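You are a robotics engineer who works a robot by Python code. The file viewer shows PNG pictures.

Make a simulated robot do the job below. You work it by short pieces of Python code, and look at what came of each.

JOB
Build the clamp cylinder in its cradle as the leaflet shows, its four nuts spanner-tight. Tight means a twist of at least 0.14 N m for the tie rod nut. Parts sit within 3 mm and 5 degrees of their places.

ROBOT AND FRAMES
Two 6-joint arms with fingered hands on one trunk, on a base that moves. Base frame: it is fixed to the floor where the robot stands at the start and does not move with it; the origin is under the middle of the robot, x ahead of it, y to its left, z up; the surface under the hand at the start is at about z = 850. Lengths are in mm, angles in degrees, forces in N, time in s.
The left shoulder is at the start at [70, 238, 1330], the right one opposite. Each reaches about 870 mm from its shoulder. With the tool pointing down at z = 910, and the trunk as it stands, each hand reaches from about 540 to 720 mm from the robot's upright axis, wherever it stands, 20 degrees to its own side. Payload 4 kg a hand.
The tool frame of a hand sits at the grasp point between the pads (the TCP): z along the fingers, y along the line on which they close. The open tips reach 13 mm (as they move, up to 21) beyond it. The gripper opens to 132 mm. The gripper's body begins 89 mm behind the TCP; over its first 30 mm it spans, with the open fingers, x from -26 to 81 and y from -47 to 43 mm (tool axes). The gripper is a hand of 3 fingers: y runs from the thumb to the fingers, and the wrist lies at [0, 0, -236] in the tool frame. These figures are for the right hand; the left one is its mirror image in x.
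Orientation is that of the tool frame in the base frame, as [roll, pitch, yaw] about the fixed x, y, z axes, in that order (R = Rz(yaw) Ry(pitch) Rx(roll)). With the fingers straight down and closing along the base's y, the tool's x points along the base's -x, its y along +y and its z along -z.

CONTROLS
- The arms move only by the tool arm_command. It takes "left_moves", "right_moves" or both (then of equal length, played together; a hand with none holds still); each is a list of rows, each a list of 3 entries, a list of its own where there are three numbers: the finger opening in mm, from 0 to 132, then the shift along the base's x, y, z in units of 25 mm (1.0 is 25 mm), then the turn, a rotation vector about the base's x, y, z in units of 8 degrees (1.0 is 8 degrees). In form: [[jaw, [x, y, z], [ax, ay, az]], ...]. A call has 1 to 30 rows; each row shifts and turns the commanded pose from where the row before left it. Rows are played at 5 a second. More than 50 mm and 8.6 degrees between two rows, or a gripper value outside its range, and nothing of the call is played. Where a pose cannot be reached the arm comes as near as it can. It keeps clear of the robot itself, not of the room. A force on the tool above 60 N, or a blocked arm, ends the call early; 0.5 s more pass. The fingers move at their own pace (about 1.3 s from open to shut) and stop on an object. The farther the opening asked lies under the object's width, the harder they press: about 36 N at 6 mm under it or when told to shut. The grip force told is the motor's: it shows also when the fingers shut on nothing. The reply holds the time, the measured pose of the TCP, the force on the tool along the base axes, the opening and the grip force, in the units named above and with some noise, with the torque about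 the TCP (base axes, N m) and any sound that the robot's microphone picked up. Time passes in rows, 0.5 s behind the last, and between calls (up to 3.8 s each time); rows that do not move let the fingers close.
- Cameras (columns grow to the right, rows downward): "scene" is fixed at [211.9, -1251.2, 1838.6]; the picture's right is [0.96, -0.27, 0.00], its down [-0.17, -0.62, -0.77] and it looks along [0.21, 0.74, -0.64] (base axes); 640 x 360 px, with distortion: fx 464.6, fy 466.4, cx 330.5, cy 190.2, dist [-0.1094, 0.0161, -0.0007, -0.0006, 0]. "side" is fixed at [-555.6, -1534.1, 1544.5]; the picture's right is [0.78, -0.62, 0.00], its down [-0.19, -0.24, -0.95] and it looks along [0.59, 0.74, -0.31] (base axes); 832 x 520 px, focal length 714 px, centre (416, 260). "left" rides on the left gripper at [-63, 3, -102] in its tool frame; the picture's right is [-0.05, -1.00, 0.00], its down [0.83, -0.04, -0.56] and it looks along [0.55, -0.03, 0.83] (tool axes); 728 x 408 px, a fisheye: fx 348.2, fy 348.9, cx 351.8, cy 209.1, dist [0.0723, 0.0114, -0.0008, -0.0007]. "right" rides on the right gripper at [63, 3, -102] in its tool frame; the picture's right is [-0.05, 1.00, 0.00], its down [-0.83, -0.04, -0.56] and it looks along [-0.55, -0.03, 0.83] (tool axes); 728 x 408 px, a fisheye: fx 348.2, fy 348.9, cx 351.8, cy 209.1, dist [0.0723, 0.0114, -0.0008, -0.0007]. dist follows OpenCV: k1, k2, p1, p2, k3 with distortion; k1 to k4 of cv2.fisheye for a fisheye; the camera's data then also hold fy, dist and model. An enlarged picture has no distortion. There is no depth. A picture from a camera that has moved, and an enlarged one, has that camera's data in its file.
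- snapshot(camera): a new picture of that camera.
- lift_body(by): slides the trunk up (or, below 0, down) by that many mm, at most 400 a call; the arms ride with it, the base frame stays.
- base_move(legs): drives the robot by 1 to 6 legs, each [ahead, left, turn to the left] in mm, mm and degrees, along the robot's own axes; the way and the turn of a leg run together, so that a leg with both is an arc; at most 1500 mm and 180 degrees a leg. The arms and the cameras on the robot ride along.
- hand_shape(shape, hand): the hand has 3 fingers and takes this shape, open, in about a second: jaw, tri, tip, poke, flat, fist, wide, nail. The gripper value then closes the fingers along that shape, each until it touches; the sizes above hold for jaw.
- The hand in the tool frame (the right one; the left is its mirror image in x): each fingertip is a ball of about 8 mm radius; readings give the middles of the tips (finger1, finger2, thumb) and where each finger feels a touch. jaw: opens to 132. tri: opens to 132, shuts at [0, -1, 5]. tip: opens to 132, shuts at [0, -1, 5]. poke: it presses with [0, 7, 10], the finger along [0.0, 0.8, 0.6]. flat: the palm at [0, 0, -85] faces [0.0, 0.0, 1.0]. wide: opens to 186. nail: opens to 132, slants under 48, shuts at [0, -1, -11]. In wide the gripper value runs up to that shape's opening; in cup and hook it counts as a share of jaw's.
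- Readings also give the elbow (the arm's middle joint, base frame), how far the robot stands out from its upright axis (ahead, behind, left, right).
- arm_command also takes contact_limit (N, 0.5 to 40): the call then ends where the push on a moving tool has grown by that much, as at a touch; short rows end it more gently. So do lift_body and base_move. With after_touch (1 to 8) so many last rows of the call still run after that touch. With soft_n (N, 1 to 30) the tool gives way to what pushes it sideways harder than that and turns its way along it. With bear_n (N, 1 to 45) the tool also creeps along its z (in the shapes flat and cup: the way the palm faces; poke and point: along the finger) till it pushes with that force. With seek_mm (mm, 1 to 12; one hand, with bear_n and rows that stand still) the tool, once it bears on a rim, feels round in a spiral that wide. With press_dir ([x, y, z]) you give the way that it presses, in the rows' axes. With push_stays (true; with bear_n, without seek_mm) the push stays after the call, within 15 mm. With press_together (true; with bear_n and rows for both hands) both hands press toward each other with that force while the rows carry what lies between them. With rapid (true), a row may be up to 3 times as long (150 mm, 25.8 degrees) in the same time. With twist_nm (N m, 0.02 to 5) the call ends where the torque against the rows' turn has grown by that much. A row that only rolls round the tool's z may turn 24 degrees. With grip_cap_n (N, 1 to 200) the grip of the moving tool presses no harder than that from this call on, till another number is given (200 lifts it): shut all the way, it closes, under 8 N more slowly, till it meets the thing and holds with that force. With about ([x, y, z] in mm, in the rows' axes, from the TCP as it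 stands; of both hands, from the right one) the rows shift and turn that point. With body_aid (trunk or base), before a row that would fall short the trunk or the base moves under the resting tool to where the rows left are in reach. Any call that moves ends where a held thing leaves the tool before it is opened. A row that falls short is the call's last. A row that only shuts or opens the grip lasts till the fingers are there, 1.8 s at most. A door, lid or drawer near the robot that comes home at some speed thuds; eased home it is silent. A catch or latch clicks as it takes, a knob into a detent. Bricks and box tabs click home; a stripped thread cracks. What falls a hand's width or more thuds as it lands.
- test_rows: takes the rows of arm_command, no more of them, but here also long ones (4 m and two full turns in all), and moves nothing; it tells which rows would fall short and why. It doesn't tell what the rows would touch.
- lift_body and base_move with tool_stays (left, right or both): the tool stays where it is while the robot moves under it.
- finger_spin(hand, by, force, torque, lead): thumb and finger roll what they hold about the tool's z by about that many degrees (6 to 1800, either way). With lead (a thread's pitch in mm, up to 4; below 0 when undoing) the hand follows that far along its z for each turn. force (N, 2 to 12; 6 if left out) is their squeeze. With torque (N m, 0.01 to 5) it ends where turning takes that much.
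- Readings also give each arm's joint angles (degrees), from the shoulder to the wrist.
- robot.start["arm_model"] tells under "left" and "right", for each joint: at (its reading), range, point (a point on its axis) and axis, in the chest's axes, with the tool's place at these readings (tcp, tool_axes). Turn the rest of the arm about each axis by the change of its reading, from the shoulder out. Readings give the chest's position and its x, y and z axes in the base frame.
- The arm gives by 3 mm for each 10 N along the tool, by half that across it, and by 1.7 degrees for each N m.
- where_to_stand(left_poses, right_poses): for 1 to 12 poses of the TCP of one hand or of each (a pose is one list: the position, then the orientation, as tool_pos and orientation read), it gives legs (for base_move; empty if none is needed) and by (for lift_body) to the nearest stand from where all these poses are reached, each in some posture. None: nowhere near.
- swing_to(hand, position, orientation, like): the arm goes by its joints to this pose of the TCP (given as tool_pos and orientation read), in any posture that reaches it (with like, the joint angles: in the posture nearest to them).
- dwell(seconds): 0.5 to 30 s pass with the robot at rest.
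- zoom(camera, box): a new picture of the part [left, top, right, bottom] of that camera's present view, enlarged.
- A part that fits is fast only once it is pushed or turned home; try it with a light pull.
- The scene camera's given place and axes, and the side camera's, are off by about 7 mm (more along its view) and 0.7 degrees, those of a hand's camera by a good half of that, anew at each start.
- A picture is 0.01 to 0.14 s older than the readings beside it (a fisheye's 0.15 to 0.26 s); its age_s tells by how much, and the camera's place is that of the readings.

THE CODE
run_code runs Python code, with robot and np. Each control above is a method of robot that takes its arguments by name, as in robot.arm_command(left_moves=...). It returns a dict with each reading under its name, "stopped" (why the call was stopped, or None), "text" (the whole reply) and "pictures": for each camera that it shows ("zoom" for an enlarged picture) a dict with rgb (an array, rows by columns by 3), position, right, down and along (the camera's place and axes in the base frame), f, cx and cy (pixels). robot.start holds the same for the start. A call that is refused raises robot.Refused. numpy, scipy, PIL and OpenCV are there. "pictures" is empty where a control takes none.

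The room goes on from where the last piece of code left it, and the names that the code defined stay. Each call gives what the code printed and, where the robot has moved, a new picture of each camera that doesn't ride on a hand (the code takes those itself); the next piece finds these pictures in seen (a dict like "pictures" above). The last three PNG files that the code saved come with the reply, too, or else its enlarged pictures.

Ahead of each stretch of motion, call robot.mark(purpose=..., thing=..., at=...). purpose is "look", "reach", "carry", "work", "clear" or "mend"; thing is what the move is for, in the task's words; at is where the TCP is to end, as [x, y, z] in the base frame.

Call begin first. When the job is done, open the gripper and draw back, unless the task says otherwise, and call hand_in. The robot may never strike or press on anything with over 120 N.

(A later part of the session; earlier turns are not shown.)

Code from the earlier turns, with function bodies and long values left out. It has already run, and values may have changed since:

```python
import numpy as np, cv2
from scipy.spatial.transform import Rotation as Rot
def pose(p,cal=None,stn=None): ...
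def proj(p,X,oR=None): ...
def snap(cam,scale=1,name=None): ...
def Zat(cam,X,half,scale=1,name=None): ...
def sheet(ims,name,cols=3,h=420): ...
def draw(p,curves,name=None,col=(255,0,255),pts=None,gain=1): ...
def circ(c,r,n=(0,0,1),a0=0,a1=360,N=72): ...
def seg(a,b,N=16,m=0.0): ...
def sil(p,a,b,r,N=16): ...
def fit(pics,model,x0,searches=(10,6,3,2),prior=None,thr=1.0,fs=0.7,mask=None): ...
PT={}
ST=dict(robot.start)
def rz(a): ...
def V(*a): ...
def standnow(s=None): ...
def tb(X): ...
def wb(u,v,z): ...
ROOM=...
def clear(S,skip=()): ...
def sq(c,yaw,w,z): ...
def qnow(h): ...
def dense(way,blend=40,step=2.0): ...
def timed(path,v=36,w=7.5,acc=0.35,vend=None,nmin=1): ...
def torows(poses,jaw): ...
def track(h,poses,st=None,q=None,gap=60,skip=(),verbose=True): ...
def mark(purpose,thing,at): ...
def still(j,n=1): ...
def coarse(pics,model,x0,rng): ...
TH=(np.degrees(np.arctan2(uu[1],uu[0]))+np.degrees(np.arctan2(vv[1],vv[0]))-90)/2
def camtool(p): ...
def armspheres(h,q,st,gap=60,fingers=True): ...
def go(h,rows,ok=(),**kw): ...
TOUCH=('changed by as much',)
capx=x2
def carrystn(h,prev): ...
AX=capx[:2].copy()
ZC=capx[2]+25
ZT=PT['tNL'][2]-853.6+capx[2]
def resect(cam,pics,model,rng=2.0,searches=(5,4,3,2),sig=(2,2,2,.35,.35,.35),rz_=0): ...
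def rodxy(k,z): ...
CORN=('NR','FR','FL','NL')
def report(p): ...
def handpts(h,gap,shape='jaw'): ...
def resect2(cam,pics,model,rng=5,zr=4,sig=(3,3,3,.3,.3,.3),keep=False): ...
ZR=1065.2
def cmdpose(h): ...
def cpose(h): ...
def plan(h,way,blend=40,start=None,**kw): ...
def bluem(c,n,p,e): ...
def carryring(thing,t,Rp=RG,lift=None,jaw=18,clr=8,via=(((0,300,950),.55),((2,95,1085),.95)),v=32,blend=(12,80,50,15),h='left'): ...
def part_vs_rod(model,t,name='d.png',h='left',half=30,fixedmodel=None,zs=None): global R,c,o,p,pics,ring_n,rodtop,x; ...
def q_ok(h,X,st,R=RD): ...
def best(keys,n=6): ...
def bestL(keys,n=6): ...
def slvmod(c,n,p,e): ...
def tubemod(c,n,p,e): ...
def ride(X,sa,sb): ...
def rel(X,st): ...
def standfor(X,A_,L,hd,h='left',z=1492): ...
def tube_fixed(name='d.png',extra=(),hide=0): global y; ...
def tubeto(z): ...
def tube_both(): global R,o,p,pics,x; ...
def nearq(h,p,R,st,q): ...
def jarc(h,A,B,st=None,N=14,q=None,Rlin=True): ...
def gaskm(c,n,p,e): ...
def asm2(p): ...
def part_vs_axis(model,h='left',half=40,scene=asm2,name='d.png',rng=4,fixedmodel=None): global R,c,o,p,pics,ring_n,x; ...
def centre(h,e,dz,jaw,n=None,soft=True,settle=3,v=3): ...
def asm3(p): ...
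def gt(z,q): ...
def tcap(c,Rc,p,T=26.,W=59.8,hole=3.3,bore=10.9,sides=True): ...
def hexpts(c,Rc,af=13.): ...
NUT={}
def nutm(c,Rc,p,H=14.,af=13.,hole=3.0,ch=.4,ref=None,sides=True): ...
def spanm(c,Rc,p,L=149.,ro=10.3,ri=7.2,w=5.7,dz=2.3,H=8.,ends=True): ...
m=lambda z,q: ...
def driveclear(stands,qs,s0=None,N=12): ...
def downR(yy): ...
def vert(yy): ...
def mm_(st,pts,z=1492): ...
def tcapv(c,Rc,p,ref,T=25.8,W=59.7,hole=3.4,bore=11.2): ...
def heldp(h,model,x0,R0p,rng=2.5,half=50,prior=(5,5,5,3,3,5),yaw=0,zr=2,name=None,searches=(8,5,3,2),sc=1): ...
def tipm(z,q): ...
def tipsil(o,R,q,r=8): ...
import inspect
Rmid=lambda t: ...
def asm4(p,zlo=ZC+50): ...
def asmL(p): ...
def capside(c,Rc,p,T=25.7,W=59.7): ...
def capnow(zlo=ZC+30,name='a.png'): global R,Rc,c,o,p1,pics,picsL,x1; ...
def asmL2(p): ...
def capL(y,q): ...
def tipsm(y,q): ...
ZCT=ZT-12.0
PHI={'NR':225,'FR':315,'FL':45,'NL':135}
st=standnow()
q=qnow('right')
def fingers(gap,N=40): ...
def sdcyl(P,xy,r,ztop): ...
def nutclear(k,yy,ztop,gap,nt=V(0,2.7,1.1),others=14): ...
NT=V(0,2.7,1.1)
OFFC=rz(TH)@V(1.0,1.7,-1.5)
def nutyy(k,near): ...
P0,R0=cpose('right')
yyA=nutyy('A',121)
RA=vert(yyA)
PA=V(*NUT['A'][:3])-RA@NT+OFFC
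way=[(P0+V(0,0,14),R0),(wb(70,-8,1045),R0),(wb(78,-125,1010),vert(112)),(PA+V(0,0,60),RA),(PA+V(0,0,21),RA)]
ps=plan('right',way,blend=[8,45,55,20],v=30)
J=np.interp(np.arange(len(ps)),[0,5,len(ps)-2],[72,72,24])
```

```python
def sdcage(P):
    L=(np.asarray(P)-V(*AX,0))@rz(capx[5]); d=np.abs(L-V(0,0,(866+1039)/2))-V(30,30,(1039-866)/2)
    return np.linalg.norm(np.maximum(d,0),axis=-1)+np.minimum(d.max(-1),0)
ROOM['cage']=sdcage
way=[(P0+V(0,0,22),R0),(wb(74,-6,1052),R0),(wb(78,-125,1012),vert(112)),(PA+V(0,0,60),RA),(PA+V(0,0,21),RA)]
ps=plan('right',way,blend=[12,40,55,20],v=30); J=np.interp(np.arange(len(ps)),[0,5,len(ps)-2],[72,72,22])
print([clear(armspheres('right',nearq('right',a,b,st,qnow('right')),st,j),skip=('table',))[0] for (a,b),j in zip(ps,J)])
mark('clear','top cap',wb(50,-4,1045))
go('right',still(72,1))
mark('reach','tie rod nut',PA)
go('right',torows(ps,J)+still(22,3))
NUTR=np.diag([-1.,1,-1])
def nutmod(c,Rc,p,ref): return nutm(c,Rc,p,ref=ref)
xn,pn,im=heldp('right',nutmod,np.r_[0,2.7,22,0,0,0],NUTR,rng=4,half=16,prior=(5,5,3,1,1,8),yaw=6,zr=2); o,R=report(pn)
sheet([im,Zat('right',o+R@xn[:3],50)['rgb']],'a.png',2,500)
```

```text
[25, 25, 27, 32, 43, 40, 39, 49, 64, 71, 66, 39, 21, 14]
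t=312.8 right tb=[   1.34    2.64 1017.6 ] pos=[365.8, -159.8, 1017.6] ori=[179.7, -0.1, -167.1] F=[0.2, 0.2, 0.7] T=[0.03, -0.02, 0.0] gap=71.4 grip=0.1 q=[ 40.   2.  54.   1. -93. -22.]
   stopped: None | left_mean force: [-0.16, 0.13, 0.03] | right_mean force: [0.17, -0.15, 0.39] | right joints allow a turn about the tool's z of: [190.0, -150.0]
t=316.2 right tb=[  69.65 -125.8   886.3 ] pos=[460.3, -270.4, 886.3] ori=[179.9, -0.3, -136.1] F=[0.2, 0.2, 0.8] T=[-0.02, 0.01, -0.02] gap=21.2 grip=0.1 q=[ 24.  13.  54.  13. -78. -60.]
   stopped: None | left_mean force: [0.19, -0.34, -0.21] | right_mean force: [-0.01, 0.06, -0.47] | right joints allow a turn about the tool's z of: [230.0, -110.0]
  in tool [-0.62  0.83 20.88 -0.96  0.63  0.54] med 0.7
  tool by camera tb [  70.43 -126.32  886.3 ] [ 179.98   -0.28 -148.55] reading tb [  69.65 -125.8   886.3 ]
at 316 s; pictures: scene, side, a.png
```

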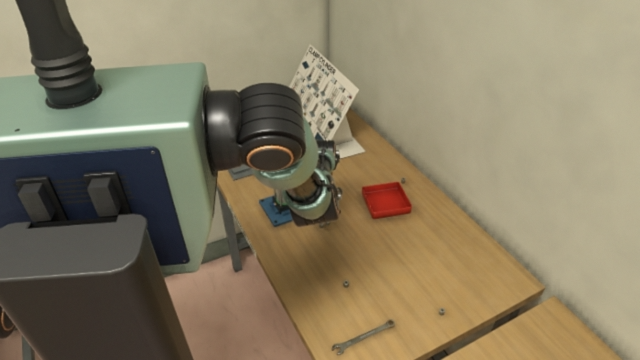

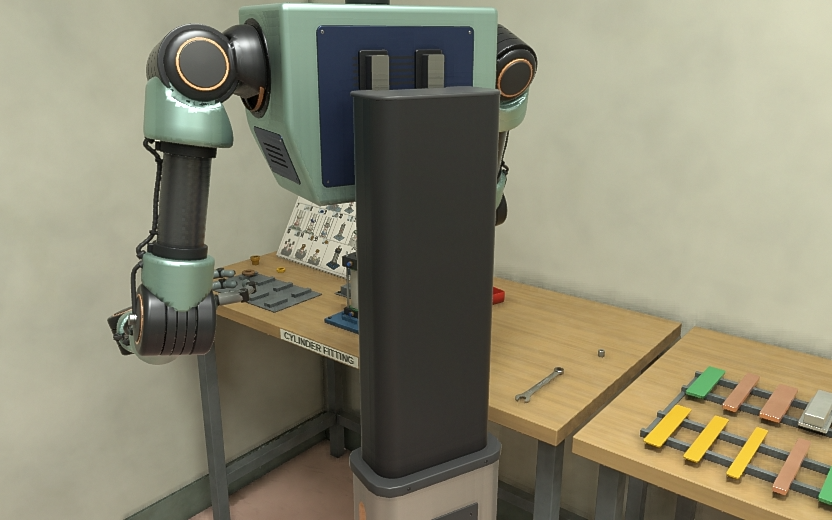

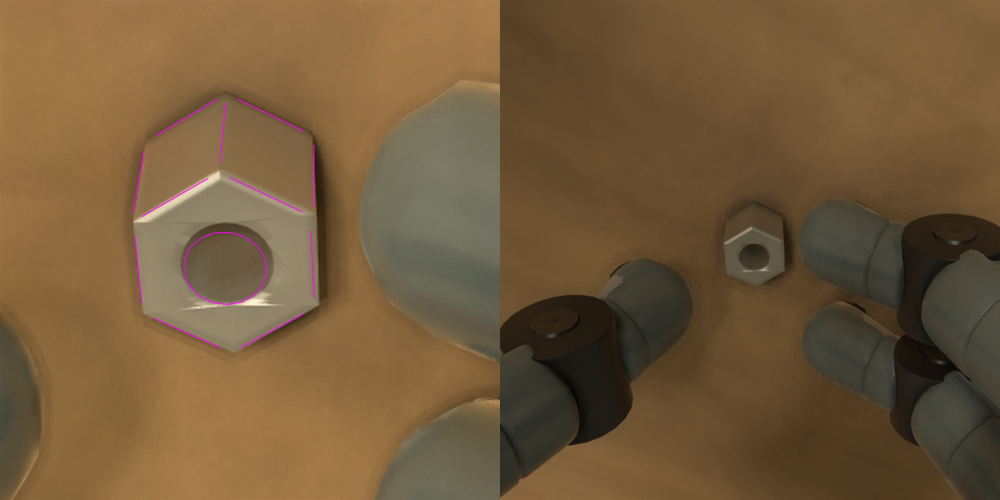

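```python
def nutmod(c,Rc,p,ref): return nutm(c,Rc,p,ref=ref,hole=3.3,ch=.3)
xn,pn,im=heldp('right',nutmod,xn,NUTR,rng=1,half=16,prior=(5,5,3,1,1,8),zr=1); o,R=camtool(pn)
P0,R0=cpose('right'); d=R@(xn[:3]-NT); print(d)
ps=plan('right',[(P0+d,R0)],v=9,acc=.4)
go('right',torows(ps,np.linspace(22,18,len(ps)))+still(18,2),contact_limit=3)
xn,pn,im=heldp('right',nutmod,np.r_[NT,0,0,xn[5]],NUTR,rng=2.5,half=16,prior=(5,5,3,1,1,8),zr=2); o,R=camtool(pn)
sheet([im,Zat('right',o+R@xn[:3],40)['rgb']],'a.png',2,500)
```

```text
in tool [-0.09  1.09 20.29  0.55 -0.78  0.43] med 0.33
[  1.11  -1.15 -19.19]
t=317.7 right tb=[  68.75 -129.9   868.1 ] pos=[460.3, -274.6, 868.1] ori=[179.9, -0.4, -136.1] F=[0.3, -0.6, 0.0] T=[0.01, 0.05, 0.01] gap=17.5 grip=0.1 q=[ 25.  13.  48.  12. -74. -61.]
   stopped: None | left_mean force: [-0.3, 0.13, 0.42] | right_mean force: [-0.19, -0.26, -0.03] | right joints allow a turn about the tool's z of: [230.0, -110.0]
  in tool [-0.8   3.74  1.82  0.35 -0.92  0.28] med 0.31
at 318 s; pictures: scene, side, a.png
```

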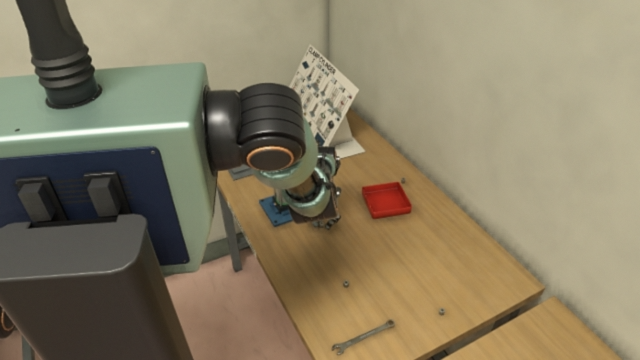

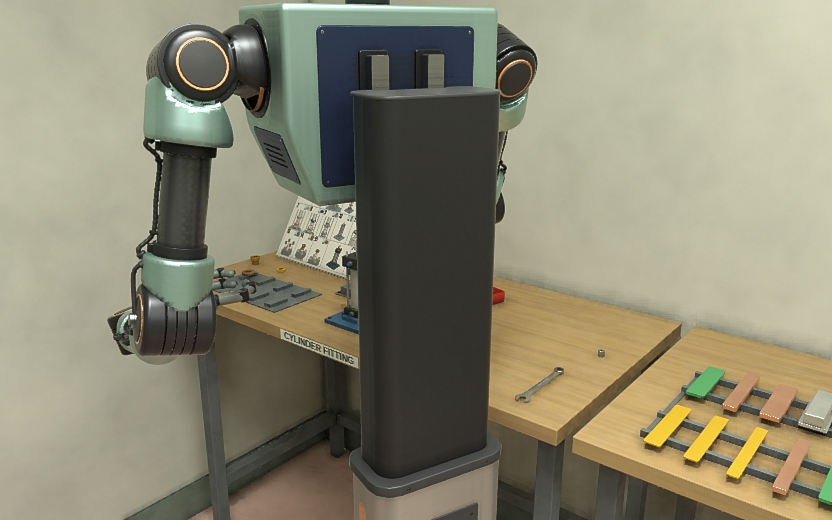

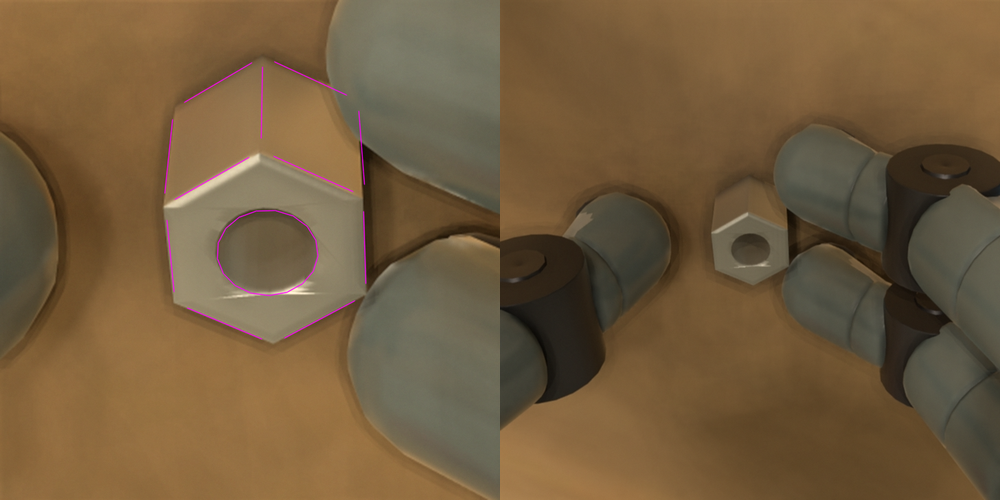

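```python
P0,R0=cpose('right'); d=R@(xn[:3]-NT)*0.7
rows=torows(timed(dense([(P0,R0),(P0+d,R0)]),v=1,nmin=2),[14,11][:1]*1 if 0 else 12)+still(0,3)
go('right',rows,grip_cap_n=6)
print(ST['right_fingertips'])
xn,pn,im=heldp('right',nutmod,np.r_[NT,0,0,xn[5]],NUTR,rng=2,half=16,prior=(5,5,3,4,4,8),zr=2); o,R=camtool(pn)
sheet([im,Zat('right',o+R@xn[:3],40)['rgb']],'a.png',2,500)
```

```text
t=320.0 right tb=[  69.78 -128.49  868.2 ] pos=[461.0, -273.0, 868.2] ori=[179.9, -0.4, -136.1] F=[0.0, 0.6, 0.9] T=[-0.04, 0.02, 0.02] gap=3.9 grip=4.2 q=[ 25.  13.  48.  12. -74. -61.]
   stopped: None | left_mean force: [-0.06, -0.18, 0.11] | right_mean force: [-0.07, -0.28, 0.05] | right_touch: [[6.2, 4.4, 5.2], [-6.1, 5.8, 4.5], [0.5, -4.5, 4.6]] | right joints allow a turn about the tool's z of: [230.0, -110.0]
[[12.1, 7.4, 4.3], [-12.5, 9.1, 4.3], [0.7, -11.5, 4.4]]
  in tool [1.28 2.34 0.67 1.49 0.23 0.15] med 0.34
at 320 s; pictures: scene, side, a.png
```

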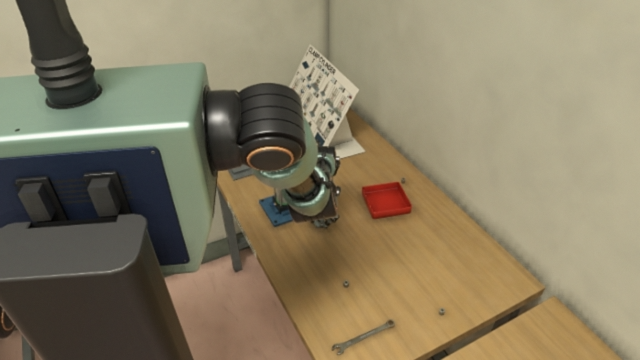

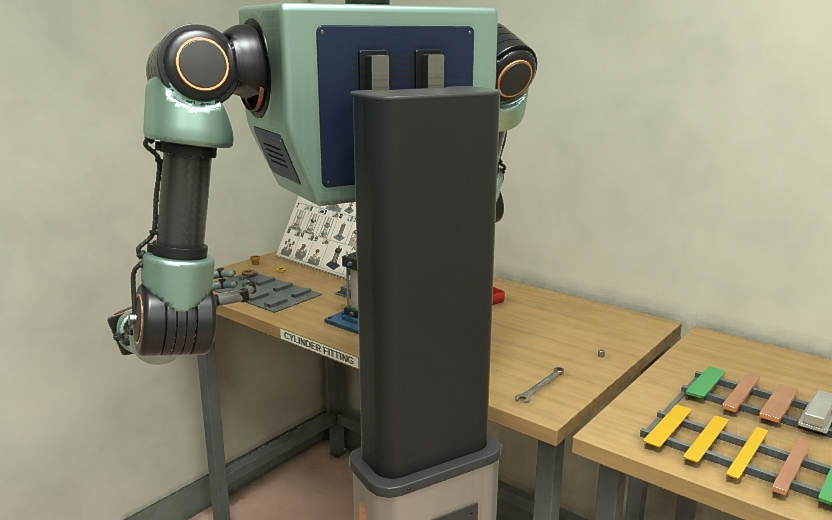

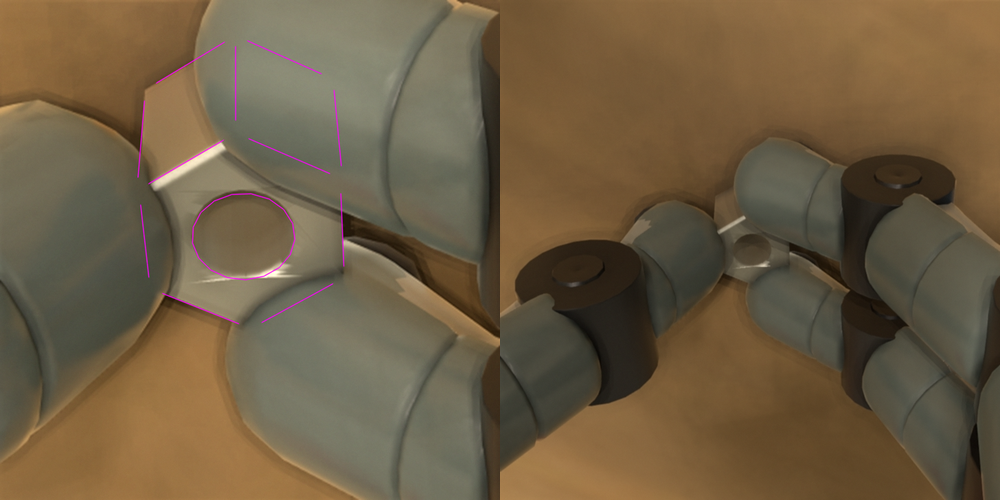

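```python
def yyof(k,b,s=1): return PHI[k]+180+s*b
def nutpose(k,b,ztop,s=1,nt=None,off=None):
    R_=vert(yyof(k,b,s)); return rodxy(k,ztop)-R_@(NT if nt is None else nt)+(OFFC if off is None else off),R_
NT=V(0.6,2.4,1.1)
P0,R0=cpose('right'); E=nutpose('NL',130,ZT+14+6)
way=[(P0+V(0,0,60),R0),(wb(-20,-105,1045),vert(105)),(wb(-58,-5,1072),vert(88)),(E[0]+V(0,0,8),E[1]),E]
ps=plan('right',way,blend=[30,60,25,6],v=30)
track('right',ps,gap=6,skip=('table',))
for (a,b) in ps: print(tb(a).round(0),clear(armspheres('right',nearq('right',a,b,st,qnow('right')),st,6),skip=('table','nuts')))
```

```text
14 rows; q min [  19.   -4.   44.   -3. -109.  -62.] max [ 44.  14.  86.  13. -72. -15.] end [ 44.  -1.  52.  -1. -96. -15.] margin 6.5 max step 9.7 clear (-3, 'nuts/finger')
[  69. -127.  868.] (71, 'prod/finger')
[  69. -127.  878.] (71, 'prod/finger')
[  69. -127.  897.] (71, 'prod/finger')
[  65. -126.  926.] (68, 'prod/finger')
[  51. -122.  952.] (59, 'prod/finger')
[  33. -118.  975.] (48, 'prod/finger')
[  15. -114.  999.] (40, 'prod/finger')
[  -2. -107. 1021.] (34, 'prod/finger')
[ -19.  -91. 1040.] (32, 'prod/finger')
[ -33.  -69. 1054.] (29, 'prod/finger')
[ -44.  -42. 1062.] (24, 'prod/finger')
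[ -52.  -15. 1069.] (24, 'prod/finger')
[ -38.    9. 1068.] (16, 'prod/finger')
[ -22.   20. 1065.] (8, 'prod/finger')
[ -20.   21. 1056.] (5, 'prod/finger')
at 320 s; pictures: scene, side
```

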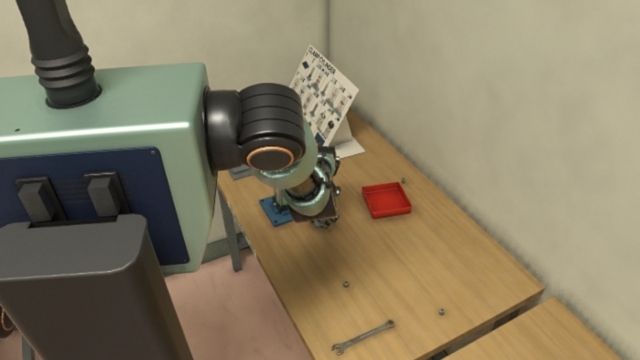

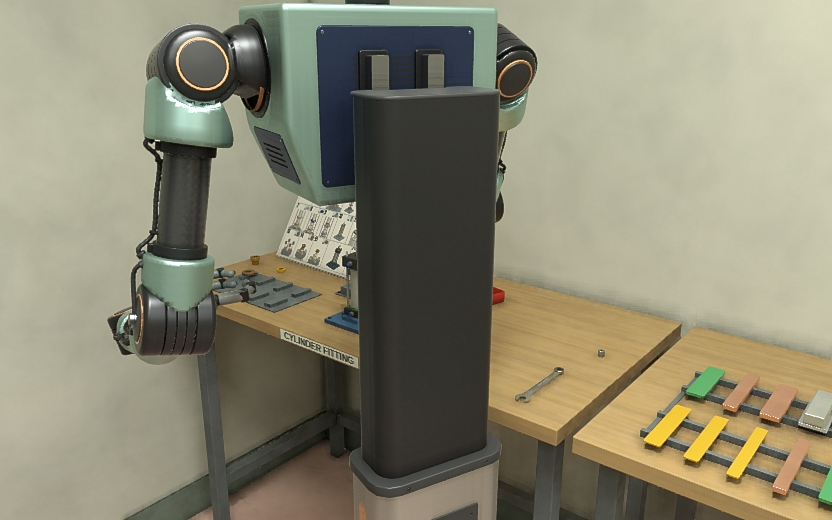

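```python
way=[(P0+V(0,0,60),R0),(wb(-20,-105,1045),vert(105)),(wb(-60,0,1070),vert(86)),(E[0]+rz(TH)@V(-3,3,6),E[1]),E]
ps=plan('right',way,blend=[30,60,25,5],v=27,acc=.22); print([tb(a).round(0) for a,b in ps[-6:]])
mark('carry','tie rod nut',nutpose('NL',140,ZT+12)[0])
go('right',still(0,1)+torows(ps,0)+still(0,3))
a=snap('right'); o,R=camtool(a)
pn=Zat('right',o+R@NT,16); pc=Zat('right',V(*AX,ZCT)*.5+rodxy('NL',ZCT)*.5,55); pl=Zat('left',rodxy('NL',ZT),45)
sheet([pn['rgb'],draw(pc,tcapv(V(*AX,ZCT),rz(capx[5]),pc,(V(*AX,ZCT),rz(capx[5])))),pl['rgb']],'a.png',3,460)
```

```text
[array([ -46.,  -38., 1061.]), array([ -54.,  -14., 1067.]), array([ -47.,    7., 1067.]), array([ -33.,   18., 1065.]), array([ -23.,   23., 1062.]), array([ -20.,   21., 1056.])]
t=324.4 right tb=[ -19.77   21.97 1056.9 ] pos=[341.0, -145.5, 1056.9] ori=[180.0, 0.4, -172.5] F=[-0.2, -0.7, -0.6] T=[-0.02, -0.02, -0.02] gap=3.1 grip=5.8 q=[ 43.  -2.  56.  -2. -98. -15.]
   stopped: None | left_mean force: [0.15, -0.3, -0.1] | right_mean force: [0.14, 0.14, -0.16] | right_touch: [[6.0, 5.1, 5.0], [-5.8, 5.0, 4.9], [0.0, -3.4, 4.8]] | right joints allow a turn about the tool's z of: [180.0, -150.0]
at 324 s; pictures: scene, side, a.png
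```

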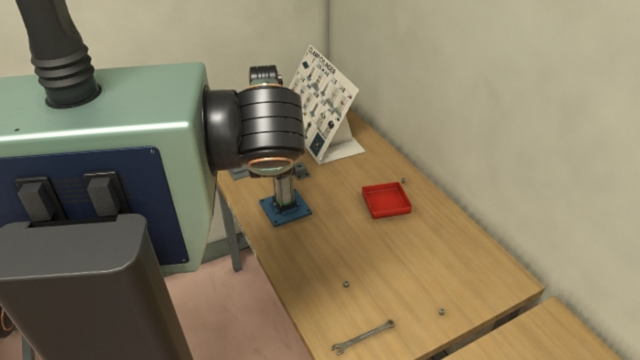

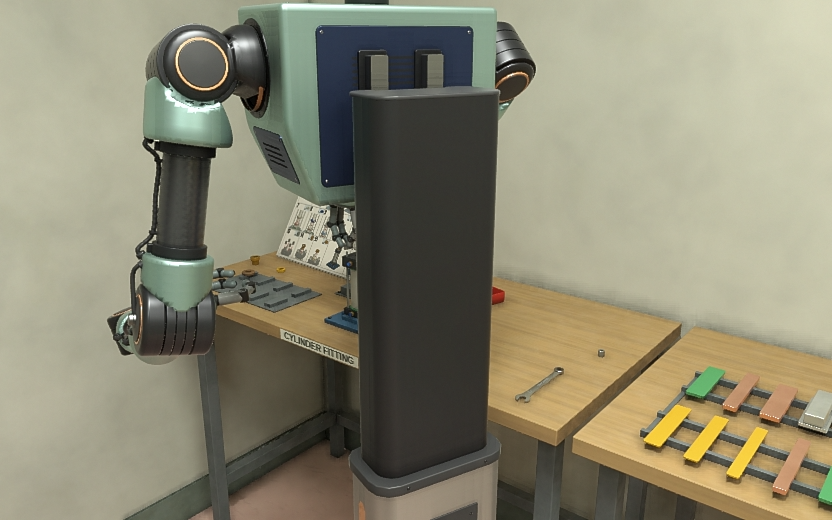

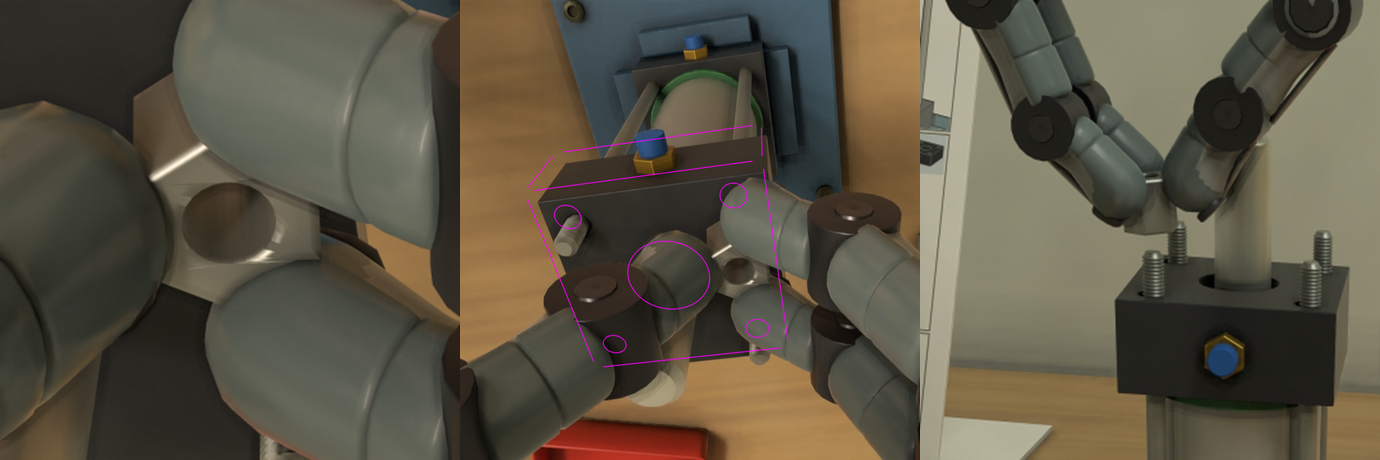

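```python
def vismask(X,oc,S):
    d=X-oc; L=np.linalg.norm(d,axis=1); u=d/L[:,None]; w=S[:,:3]-oc; t=u@w.T; d2=(w**2).sum(1)[None]-t**2
    return ~((d2<S[:,3][None]**2)&(t<L[:,None]-1)).any(1)
def runs(m,nmin=4):
    out=[];i=0
    while i<len(m):
        if m[i]:
            j=i
            while j<len(m) and m[j]: j+=1
            if j-i>=nmin: out.append((i,j))
            i=j
        else: i+=1
    return out
def cutter(curves,oc,S,nmin=4):
    idx=[(n,i,j) for n,cv in enumerate(curves) for i,j in runs(vismask(np.asarray(cv),oc,S),nmin)]
    return lambda cvs:[np.asarray(cvs[n])[i:j] for n,i,j in idx]
def handS(o,R,gap,grow=2.2,shape='jaw',h='right'):
    if shape=='jaw': F=fingers(gap,30)
    else: F=handpts(h,gap,shape)[8:,:4]
    return np.c_[o+F[:,:3]@R.T,F[:,3]+grow+np.clip(-F[:,2]/12,0,2)]
RODS=np.array([[*AX,z,10] for z in np.arange(ZCT+2,ZR,5)])
CAPO=V(0.2,0.6,0,0)  # top cap: du,dv,dz,dyaw
ON={}   # corner -> z of the nut's top
def capframe(cp=None):
    cp=CAPO if cp is None else cp; return V(*AX,ZCT+cp[2])+rz(TH)@V(cp[0],cp[1],0),rz(capx[5]+cp[3])
def topcurves(q,cp=None,skip=(),oc=None):
    c_,Rc_=capframe(cp); oc=pose(q)[0] if oc is None else oc; W=59.7; T=25.7
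    K=[c_+Rc_@V(a*W/2,b*W/2,0) for a,b in((-1,-1),(1,-1),(1,1),(-1,1))]; cv=[seg(K[i],K[(i+1)%4],30,.03) for i in range(4)]; n=V(0,0,1)
    N_=[rz(capx[5])@V(*a,0) for a in((0,-1),(1,0),(0,1),(-1,0))]; vis=[(oc-V(*AX,ZCT)-a*W/2)@a>0.1*np.linalg.norm(oc-V(*AX,ZCT)) for a in N_]
    for i in range(4):
        if vis[i]: cv.append(seg(K[i]-n*T,K[(i+1)%4]-n*T,30,.03))
        if vis[i] or vis[i-1]: cv.append(seg(K[i],K[i]-n*T,10,.1))
    cv.append(circ(c_,11.3,N=48))
    for k in CORN:
        if k not in skip and k not in ON: cv.append(circ(rodxy(k,ZT),1.75,N=16))
        elif k not in skip: cv.append(circ(rodxy(k,ON[k]),3.3,N=20))
    return cv
def others(k):
    S=[[*rodxy(j,z),4.0] for j in CORN if j not in ON for z in np.arange(ZCT+1,ZT-5,2.5)]+[[*rodxy(j,z),8.2] for j in ON for z in np.arange(ZCT+4,ON[j]-8.5,2.5)]
    S+=[[*(V(*AX,ZCT-13)+rz(capx[5])@V(-u,0,0)),7] for u in(33,38,42)]
    return np.array(S)
def lowcurves(q):
    cv=[circ(PT[k],4.2,N=16) for k in('cNL','cNR','cFL','cFR')]; T=sq(AX,capx[5],59.8,ZC); cv+=[seg(T[i],T[(i+1)%4],24,.05) for i in range(4)]
    for k in CORN: cv+=sil(q,rodxy(k,ZC+8),rodxy(k,ZCT-30),2.73,24)
    return cv
BOXS=np.array([[*(V(*AX,z)+rz(capx[5])@V(a,b,0)),15.5] for z in(ZCT-13,) for a in(-20,-10,0,10,20) for b in(-20,-10,0,10,20)]+[[*AX,z,24] for z in np.arange(ZC+22,ZCT-30,8)])
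def seetop(k,gap,h='right',shape='jaw',rng=4,keep=False,extra=None,half=58):
    a=snap(h); o,R=camtool(a); oc=pose(a)[0]
    P_=[Zat(h,V(*AX,ZCT-5),half),Zat(h,V(*AX,ZC+10),95)]
    for it in range(2):
        o,R=camtool(P_[0]); oc=pose(P_[0])[0]
        S=np.r_[handS(o,R,gap,2.2+(1.5 if it==0 else 0),shape,h),RODS,others(k),[[*(o+R@V(0,2.4,z)),9] for z in(5,11)]]
        if extra is not None: S=np.r_[S,extra(o,R)]
        c0=cutter(topcurves(P_[0],skip=(k,),oc=oc),oc,S); low=cutter(lowcurves(P_[1]),oc,np.r_[S,BOXS])(lowcurves(P_[1]))
        m=lambda q:c0(topcurves(q,skip=(k,),oc=oc)) if q is P_[0] else low
        if it==0: resect2(h,P_,m,rng=rng,zr=4,keep=keep)
        else: resect(h,P_,m,rng=0,searches=(3,2,2),sig=(3,3,3,.4,.4,.4))
    return P_,m,c0,oc
P_,m,c0,oc=seetop('NL',3); o,R=report(P_[0])
cp,inf=fit([P_[0]],lambda y,q:c0(topcurves(q,y,('NL',),oc)),CAPO,searches=(3,2),prior=[1,1,1,1]); print(cp,inf['med'])
sheet([draw(q,m(q),gain=1.4) for q in P_],'a.png',2,560)
```

```text
station [ 0.54 -1.61 -4.52  0.04 -0.45  0.06] med 0.36
  station [ 0.22 -1.56 -4.5   0.05 -0.34  0.09] med 0.44
  tool by camera tb [ -21.56   21.36 1059.26] [-179.62    0.45  174.76] reading tb [ -19.77   21.97 1056.9 ]
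[ 0.17  0.7   0.07 -0.06] 0.14351877200224172
at 324 s; pictures: a.png
```

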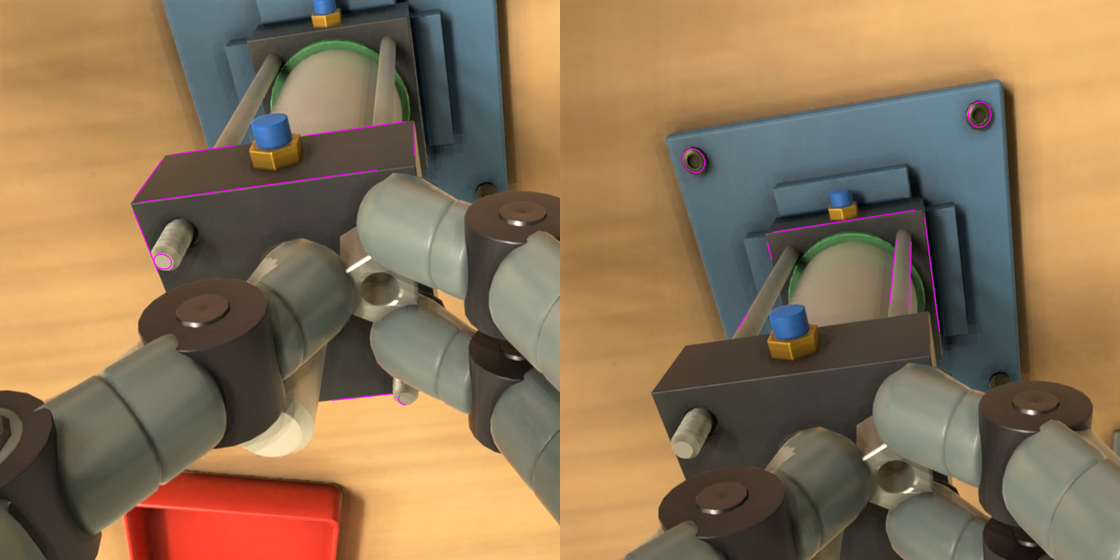

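```python
def seeside(k,o,R,gap,shape='jaw',half=52,extra=None,rng=5):
    L=[Zat('left',V(*AX,ZCT),half),Zat('left',V(*AX,ZC+30),100)]; oc=pose(L[0])[0]
    S=np.r_[handS(o,R,gap,2.5,shape),RODS,others(k),[[*(o+R@V(0,2.4,z)),8] for z in(5,11)]]
    if extra is not None: S=np.r_[S,extra(o,R)]
    def cvs(q):
        cv=topcurves(q,skip=CORN,oc=oc)[:-1]
        for j in CORN:
            if j not in ON: cv.append(seg(rodxy(j,ZT)+rz(TH)@V(0,-1.5,0),rodxy(j,ZT)+rz(TH)@V(0,1.5,0),5))
        return cv
    c0=cutter(cvs(L[0]),oc,S); A=c0(cvs(L[0]))
    m=lambda q:A if q is L[0] else [cv for j in('NL','NR') for cv in sil(q,rodxy(j,ZC+62),rodxy(j,ZCT-40),2.73,16)]+[circ(PT[j],4.2,N=16) for j in('cNL','cNR','cFR')]
    resect2('left',L,m,rng=rng,zr=0,sig=(5,5,3,.2,.2,.3)); return L,m
def nutcurves(c_,Rc_,oc,ref):
    H=14.;ch=.3;n=Rc_[:,2]; cr,Rr=ref; Kr=hexpts(cr,Rr); K=hexpts(c_-n*ch,Rc_); Kt=hexpts(c_,Rc_,13-2*ch); cv=[circ(c_,3.3,n,N=24)]
    vis=[(oc-(Kr[i]+Kr[(i+1)%6])/2)@((Kr[i]+Kr[(i+1)%6])/2-cr)>0.1*6.5*np.linalg.norm(oc-cr) for i in range(6)]
    for i in range(6):
        j=(i+1)%6
        if not vis[i]: cv.append(seg((K[i]+Kt[i])/2,(K[j]+Kt[j])/2,10,.08))
        else: cv.append(seg(K[i]-n*(H-2*ch),K[j]-n*(H-2*ch),10,.08))
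        if vis[i]!=vis[i-1]: cv.append(seg(K[i],K[i]-n*(H-2*ch),16,.05))
    return cv
def heldnut(k,o,R,gap,x0,left=True,prior=(2,2,2,5,5,3)):
    W=lambda x:(o+R@x[:3],R@Rot.from_rotvec(x[3:6],degrees=True).as_matrix()@NUTR)
    x0=np.array(x0,float); ref=W(x0); Q=[Zat('right',ref[0],14)]+([Zat('left',ref[0]-V(0,0,10),20)] if left else [])
    S=np.r_[handS(o,R,gap,.6),RODS]; O=[pose(q)[0] for q in Q]; C=[cutter(nutcurves(*ref,oc,ref),oc,S) for oc in O]
    def m(x,q):
        i=0 if q is Q[0] else 1; return C[i](nutcurves(*W(x),O[i],ref))
    x=coarse(Q,m,x0,{0:(1.5,.3),1:(1.2,.3),2:(1.5,.3)}); x,inf=fit(Q,m,x,searches=(6,4,3),prior=list(prior))
    c_,Rc_=W(x); b=c_-14*Rc_[:,2]
    print('  nut in tool',x,'med',round(inf['med'],2),'| bottom - rod tip',rz(-TH)@(b-rodxy(k,ZT)),'top',rz(-TH)@(c_-rodxy(k,ZT)))
    return x,c_,Rc_,[draw(q,m(x,q),gain=1.3) for q in Q]
L,mL=seeside('NL',o,R,3)
xn,cn,Rn,ims=heldnut('NL',o,R,3,np.r_[0.3,2.4,1.1,0,0,0])
sheet([draw(L[0],mL(L[0]))]+ims,'a.png',3,460)
```

```text
station [ 1.46 -0.57 -2.45  0.32  0.05 -0.22] med 0.36
  nut in tool [ 1.72  2.36  0.2   3.01 -2.37 -0.  ] med 0.61 | bottom - rod tip [-0.91  0.97  8.24] top [-1.52  1.85 22.2 ]
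at 324 s; pictures: a.png
```

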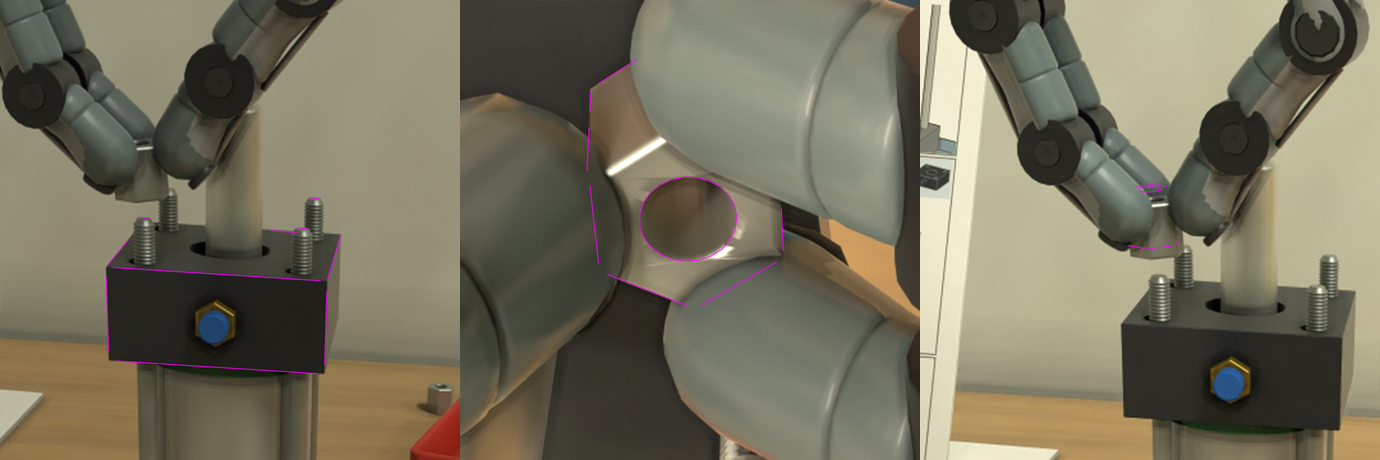

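```python
def zoomdraw(q,cv,X,half,size=460,gain=1.3):
    "crop round X, enlarge, then draw"
    uv=proj(q,np.array([X]))[0]; s=q['f']/np.linalg.norm(pose(q)[0]-X)*half; k=size/(2*s)
    M=np.array([[k,0,size/2-k*uv[0]],[0,k,size/2-k*uv[1]]]); im=cv2.warpAffine(np.clip(q['rgb']*float(gain),0,255).astype(np.uint8),M,(size,size),flags=cv2.INTER_CUBIC)
    for c_ in cv:
        u=proj(q,np.asarray(c_)); u=(u*k+M[:,2]); cv2.polylines(im,[np.round(u*16).astype(np.int32)],False,(255,0,255),1,cv2.LINE_AA,4)
    return im
def heldnut(k,o,R,gap,x0,left=True,prior=(2,2,2,5,5,3),rng=(1.5,1.2,2.1)):
    W=lambda x:(o+R@x[:3],R@Rot.from_rotvec(x[3:6],degrees=True).as_matrix()@NUTR)
    x0=np.array(x0,float); ref=W(x0); Q=[Zat('right',ref[0],14)]+([Zat('left',ref[0]-V(0,0,10),20)] if left else [])
    S=np.r_[handS(o,R,gap,.3),RODS]; O=[pose(q)[0] for q in Q]; C=[cutter(nutcurves(*ref,oc,ref),oc,S) for oc in O]
    def m(x,q):
        i=0 if q is Q[0] else 1; return C[i](nutcurves(*W(x),O[i],ref))
    x=coarse(Q,m,x0,{0:(rng[0],.3),1:(rng[1],.3),2:(rng[2],.3)}) if rng else x0; x,inf=fit(Q,m,x,searches=(5,3,3),prior=list(prior))
    c_,Rc_=W(x); b=c_-14*Rc_[:,2]
    print('  nut in tool',x,'med',round(inf['med'],2),'| bottom - rod tip',rz(-TH)@(b-rodxy(k,ZT)),'top',rz(-TH)@(c_-rodxy(k,ZT)))
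    return x,c_,Rc_,[draw(Q[0],m(x,Q[0]),gain=1.3)]+[zoomdraw(q,m(x,q)+[seg(rodxy(k,ZT),rodxy(k,ZT+4),4)],c_-V(0,0,12),18) for q in Q[1:]]
xn,cn,Rn,ims=heldnut('NL',o,R,3,np.r_[0.6,2.4,2.2,0,0,0],rng=(.6,.6,.6))
sheet(ims,'a.png',3,560)
```

```text
nut in tool [-0.23  2.14  3.47  3.53 -2.    3.72] med 0.77 | bottom - rod tip [0.91 0.41 4.99] top [ 0.44  1.43 18.94]
at 324 s; pictures: a.png
```

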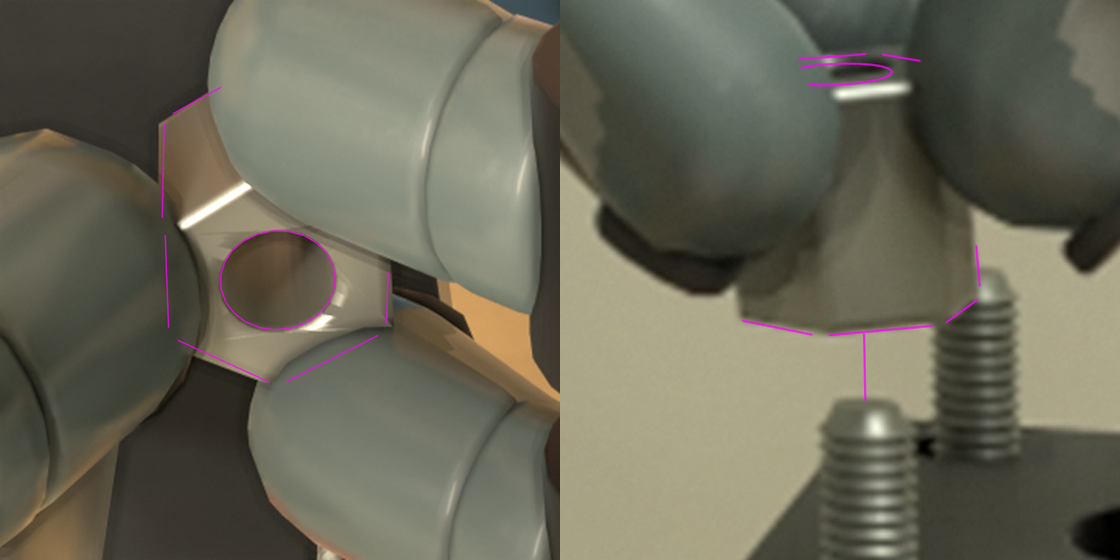

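```python
P0,R0=cpose('right'); ax=P0+R0@V(xn[0],xn[1],0)
def about(P,R_,ax,deg,dz=0): return ax+rz(deg)@(P-ax)+V(0,0,dz), rz(deg)@R_
d=rz(TH)@V(-0.6,-0.5,0)
A1=about(P0,R0,ax,8,-3); A1=(A1[0]+d,A1[1])
ps=timed(dense([(P0,R0),A1]),v=1.5,w=3,acc=.6)+[A1]+[(A1[0]-V(0,0,z),A1[1]) for z in np.arange(.8,8.1,.8)]
print(len(ps))
go('right',torows(ps,0)+still(0,2),contact_limit=2,ok=TOUCH)
def look(k,gap,name='a.png',rng=(.6,.6,.9),left=True):
    global P_,o,R,L,xn,cn,Rn
    carrystn('right',P_[0]); P_,m,c0,oc=seetop(k,gap,rng=2.4,keep=True); o,R=camtool(P_[0])
    if left: L,mL=seeside(k,o,R,gap)
    xn,cn,Rn,ims=heldnut(k,o,R,gap,xn,rng=rng,left=left); print('  tool',rz(-TH)@(o-rodxy(k,ZT)),'cmd-vision',rz(-TH)@(cmdpose('right')-o))
    sheet([draw(P_[0],m(P_[0]),gain=1.3)]+ims,name,3,460)
look('NL',3)
```

```text
16
t=328.6 right tb=[ -19.65   19.28 1046.  ] pos=[341.7, -148.1, 1046.0] ori=[-179.8, 0.6, -164.5] F=[1.0, 1.4, -0.6] T=[0.07, -0.02, -0.01] gap=2.7 grip=5.8 q=[ 42.  -2.  54.  -2. -97. -23.]
   stopped: None | left_mean force: [-0.24, 0.2, -0.17] | right_mean force: [0.58, 1.13, -0.26] | right_touch: [[5.3, 4.9, 4.5], [-5.8, 5.2, 5.4], [-0.2, -3.1, 3.4]] | right joints allow a turn about the tool's z of: [190.0, -150.0]
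  station [ 0.51 -1.29 -2.18  0.1  -0.31 -0.01] med 0.52
  station [ 0.59 -1.29 -2.13  0.1  -0.35  0.03] med 0.49
  station [ 1.16  0.08 -2.14  0.39  0.01 -0.17] med 0.39
  nut in tool [-0.29  2.35  2.86  3.27 -2.61  4.66] med 0.85 | bottom - rod tip [ 0.61 -0.88 -6.95] top [-0.14  0.04  7.  ]
  tool [-0.34 -2.29  9.88] cmd-vision [ 1.45  0.77 -1.64]
at 329 s; pictures: scene, side, a.png
```

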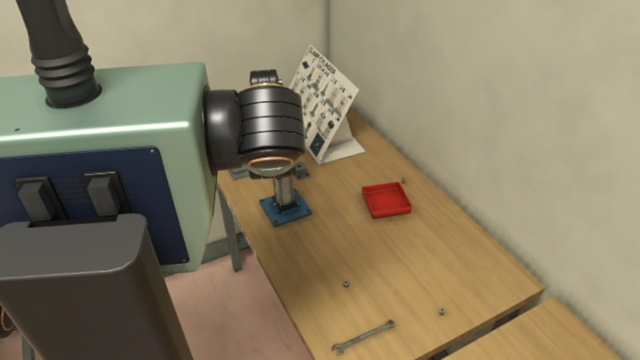

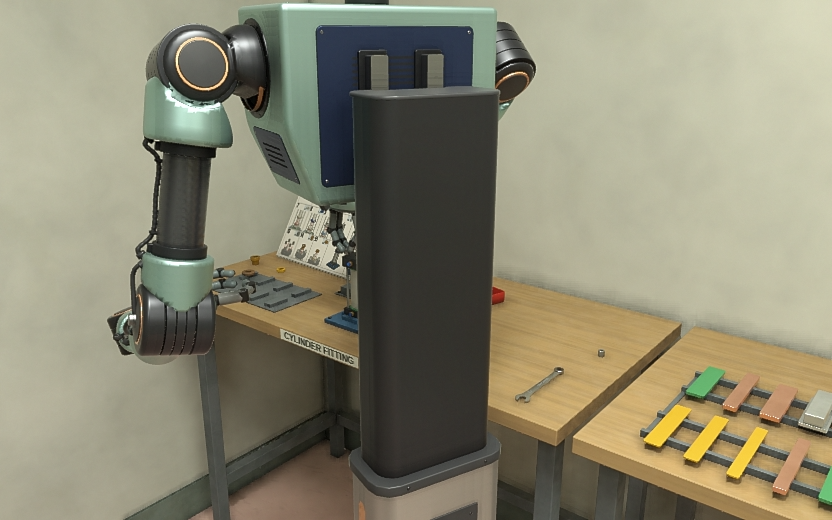

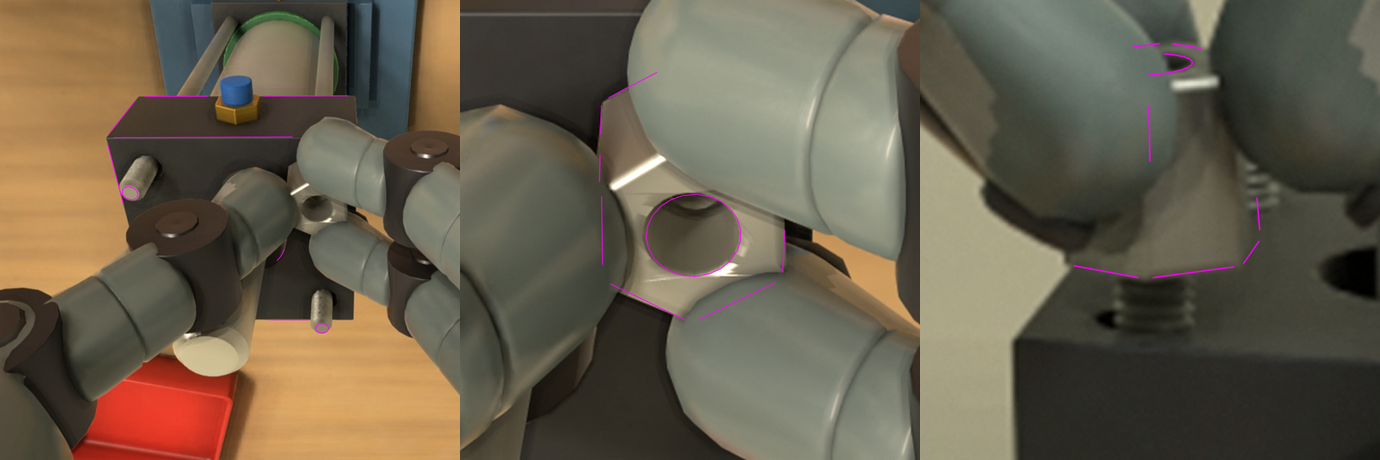

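```python
P0,R0=cpose('right'); d=rz(TH)@V(0.1,0.3,0)
ps=[(P0,R0)]+[(P0+d*min(1,z/1.2)-V(0,0,z),R0) for z in np.arange(.6,6.1,.6)]
go('right',torows(ps,0)+still(0,2),contact_limit=2.5,ok=TOUCH)
xn[3:]=0,0,2
look('NL',3)
```

```text
t=330.4 right tb=[ -19.     20.36 1044.3 ] pos=[342.1, -146.9, 1044.3] ori=[-179.6, 0.4, -164.4] F=[2.1, 0.8, 0.7] T=[-0.01, -0.02, 0.02] gap=2.4 grip=6.3 q=[ 43.  -2.  54.  -2. -96. -23.]
   stopped: stopped in row 7 (right hand): the force on the tool changed by as much as was asked; the commanded pose now lies on the row's line, as far along as the tool got | right_touch: [[5.8, 4.4, 4.4], [-6.1, 5.2, 4.9], [-1.2, -4.6, 4.2]] | right joints allow a turn about the tool's z of: [190.0, -150.0] | stopped in row 7 (right hand): the force on the tool changed by as much as was asked; the commanded pose now lies on the row's line, as far along as the tool got
  station [ 1.15 -1.56 -2.77  0.12 -0.2   0.04] med 0.5
  station [ 1.17 -1.56 -2.79  0.11 -0.21  0.07] med 0.48
  station [ 0.19 -0.81 -2.13  0.28  0.13 -0.18] med 0.47
  nut in tool [-0.45  2.04  2.94  0.52 -1.93  2.78] med 0.55 | bottom - rod tip [ 0.99 -0.42 -8.26] top [ 0.43 -0.18  5.73]
  tool [ 0.06 -2.21  8.68] cmd-vision [ 1.12  1.36 -2.7 ]
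at 330 s; pictures: scene, side, a.png
```

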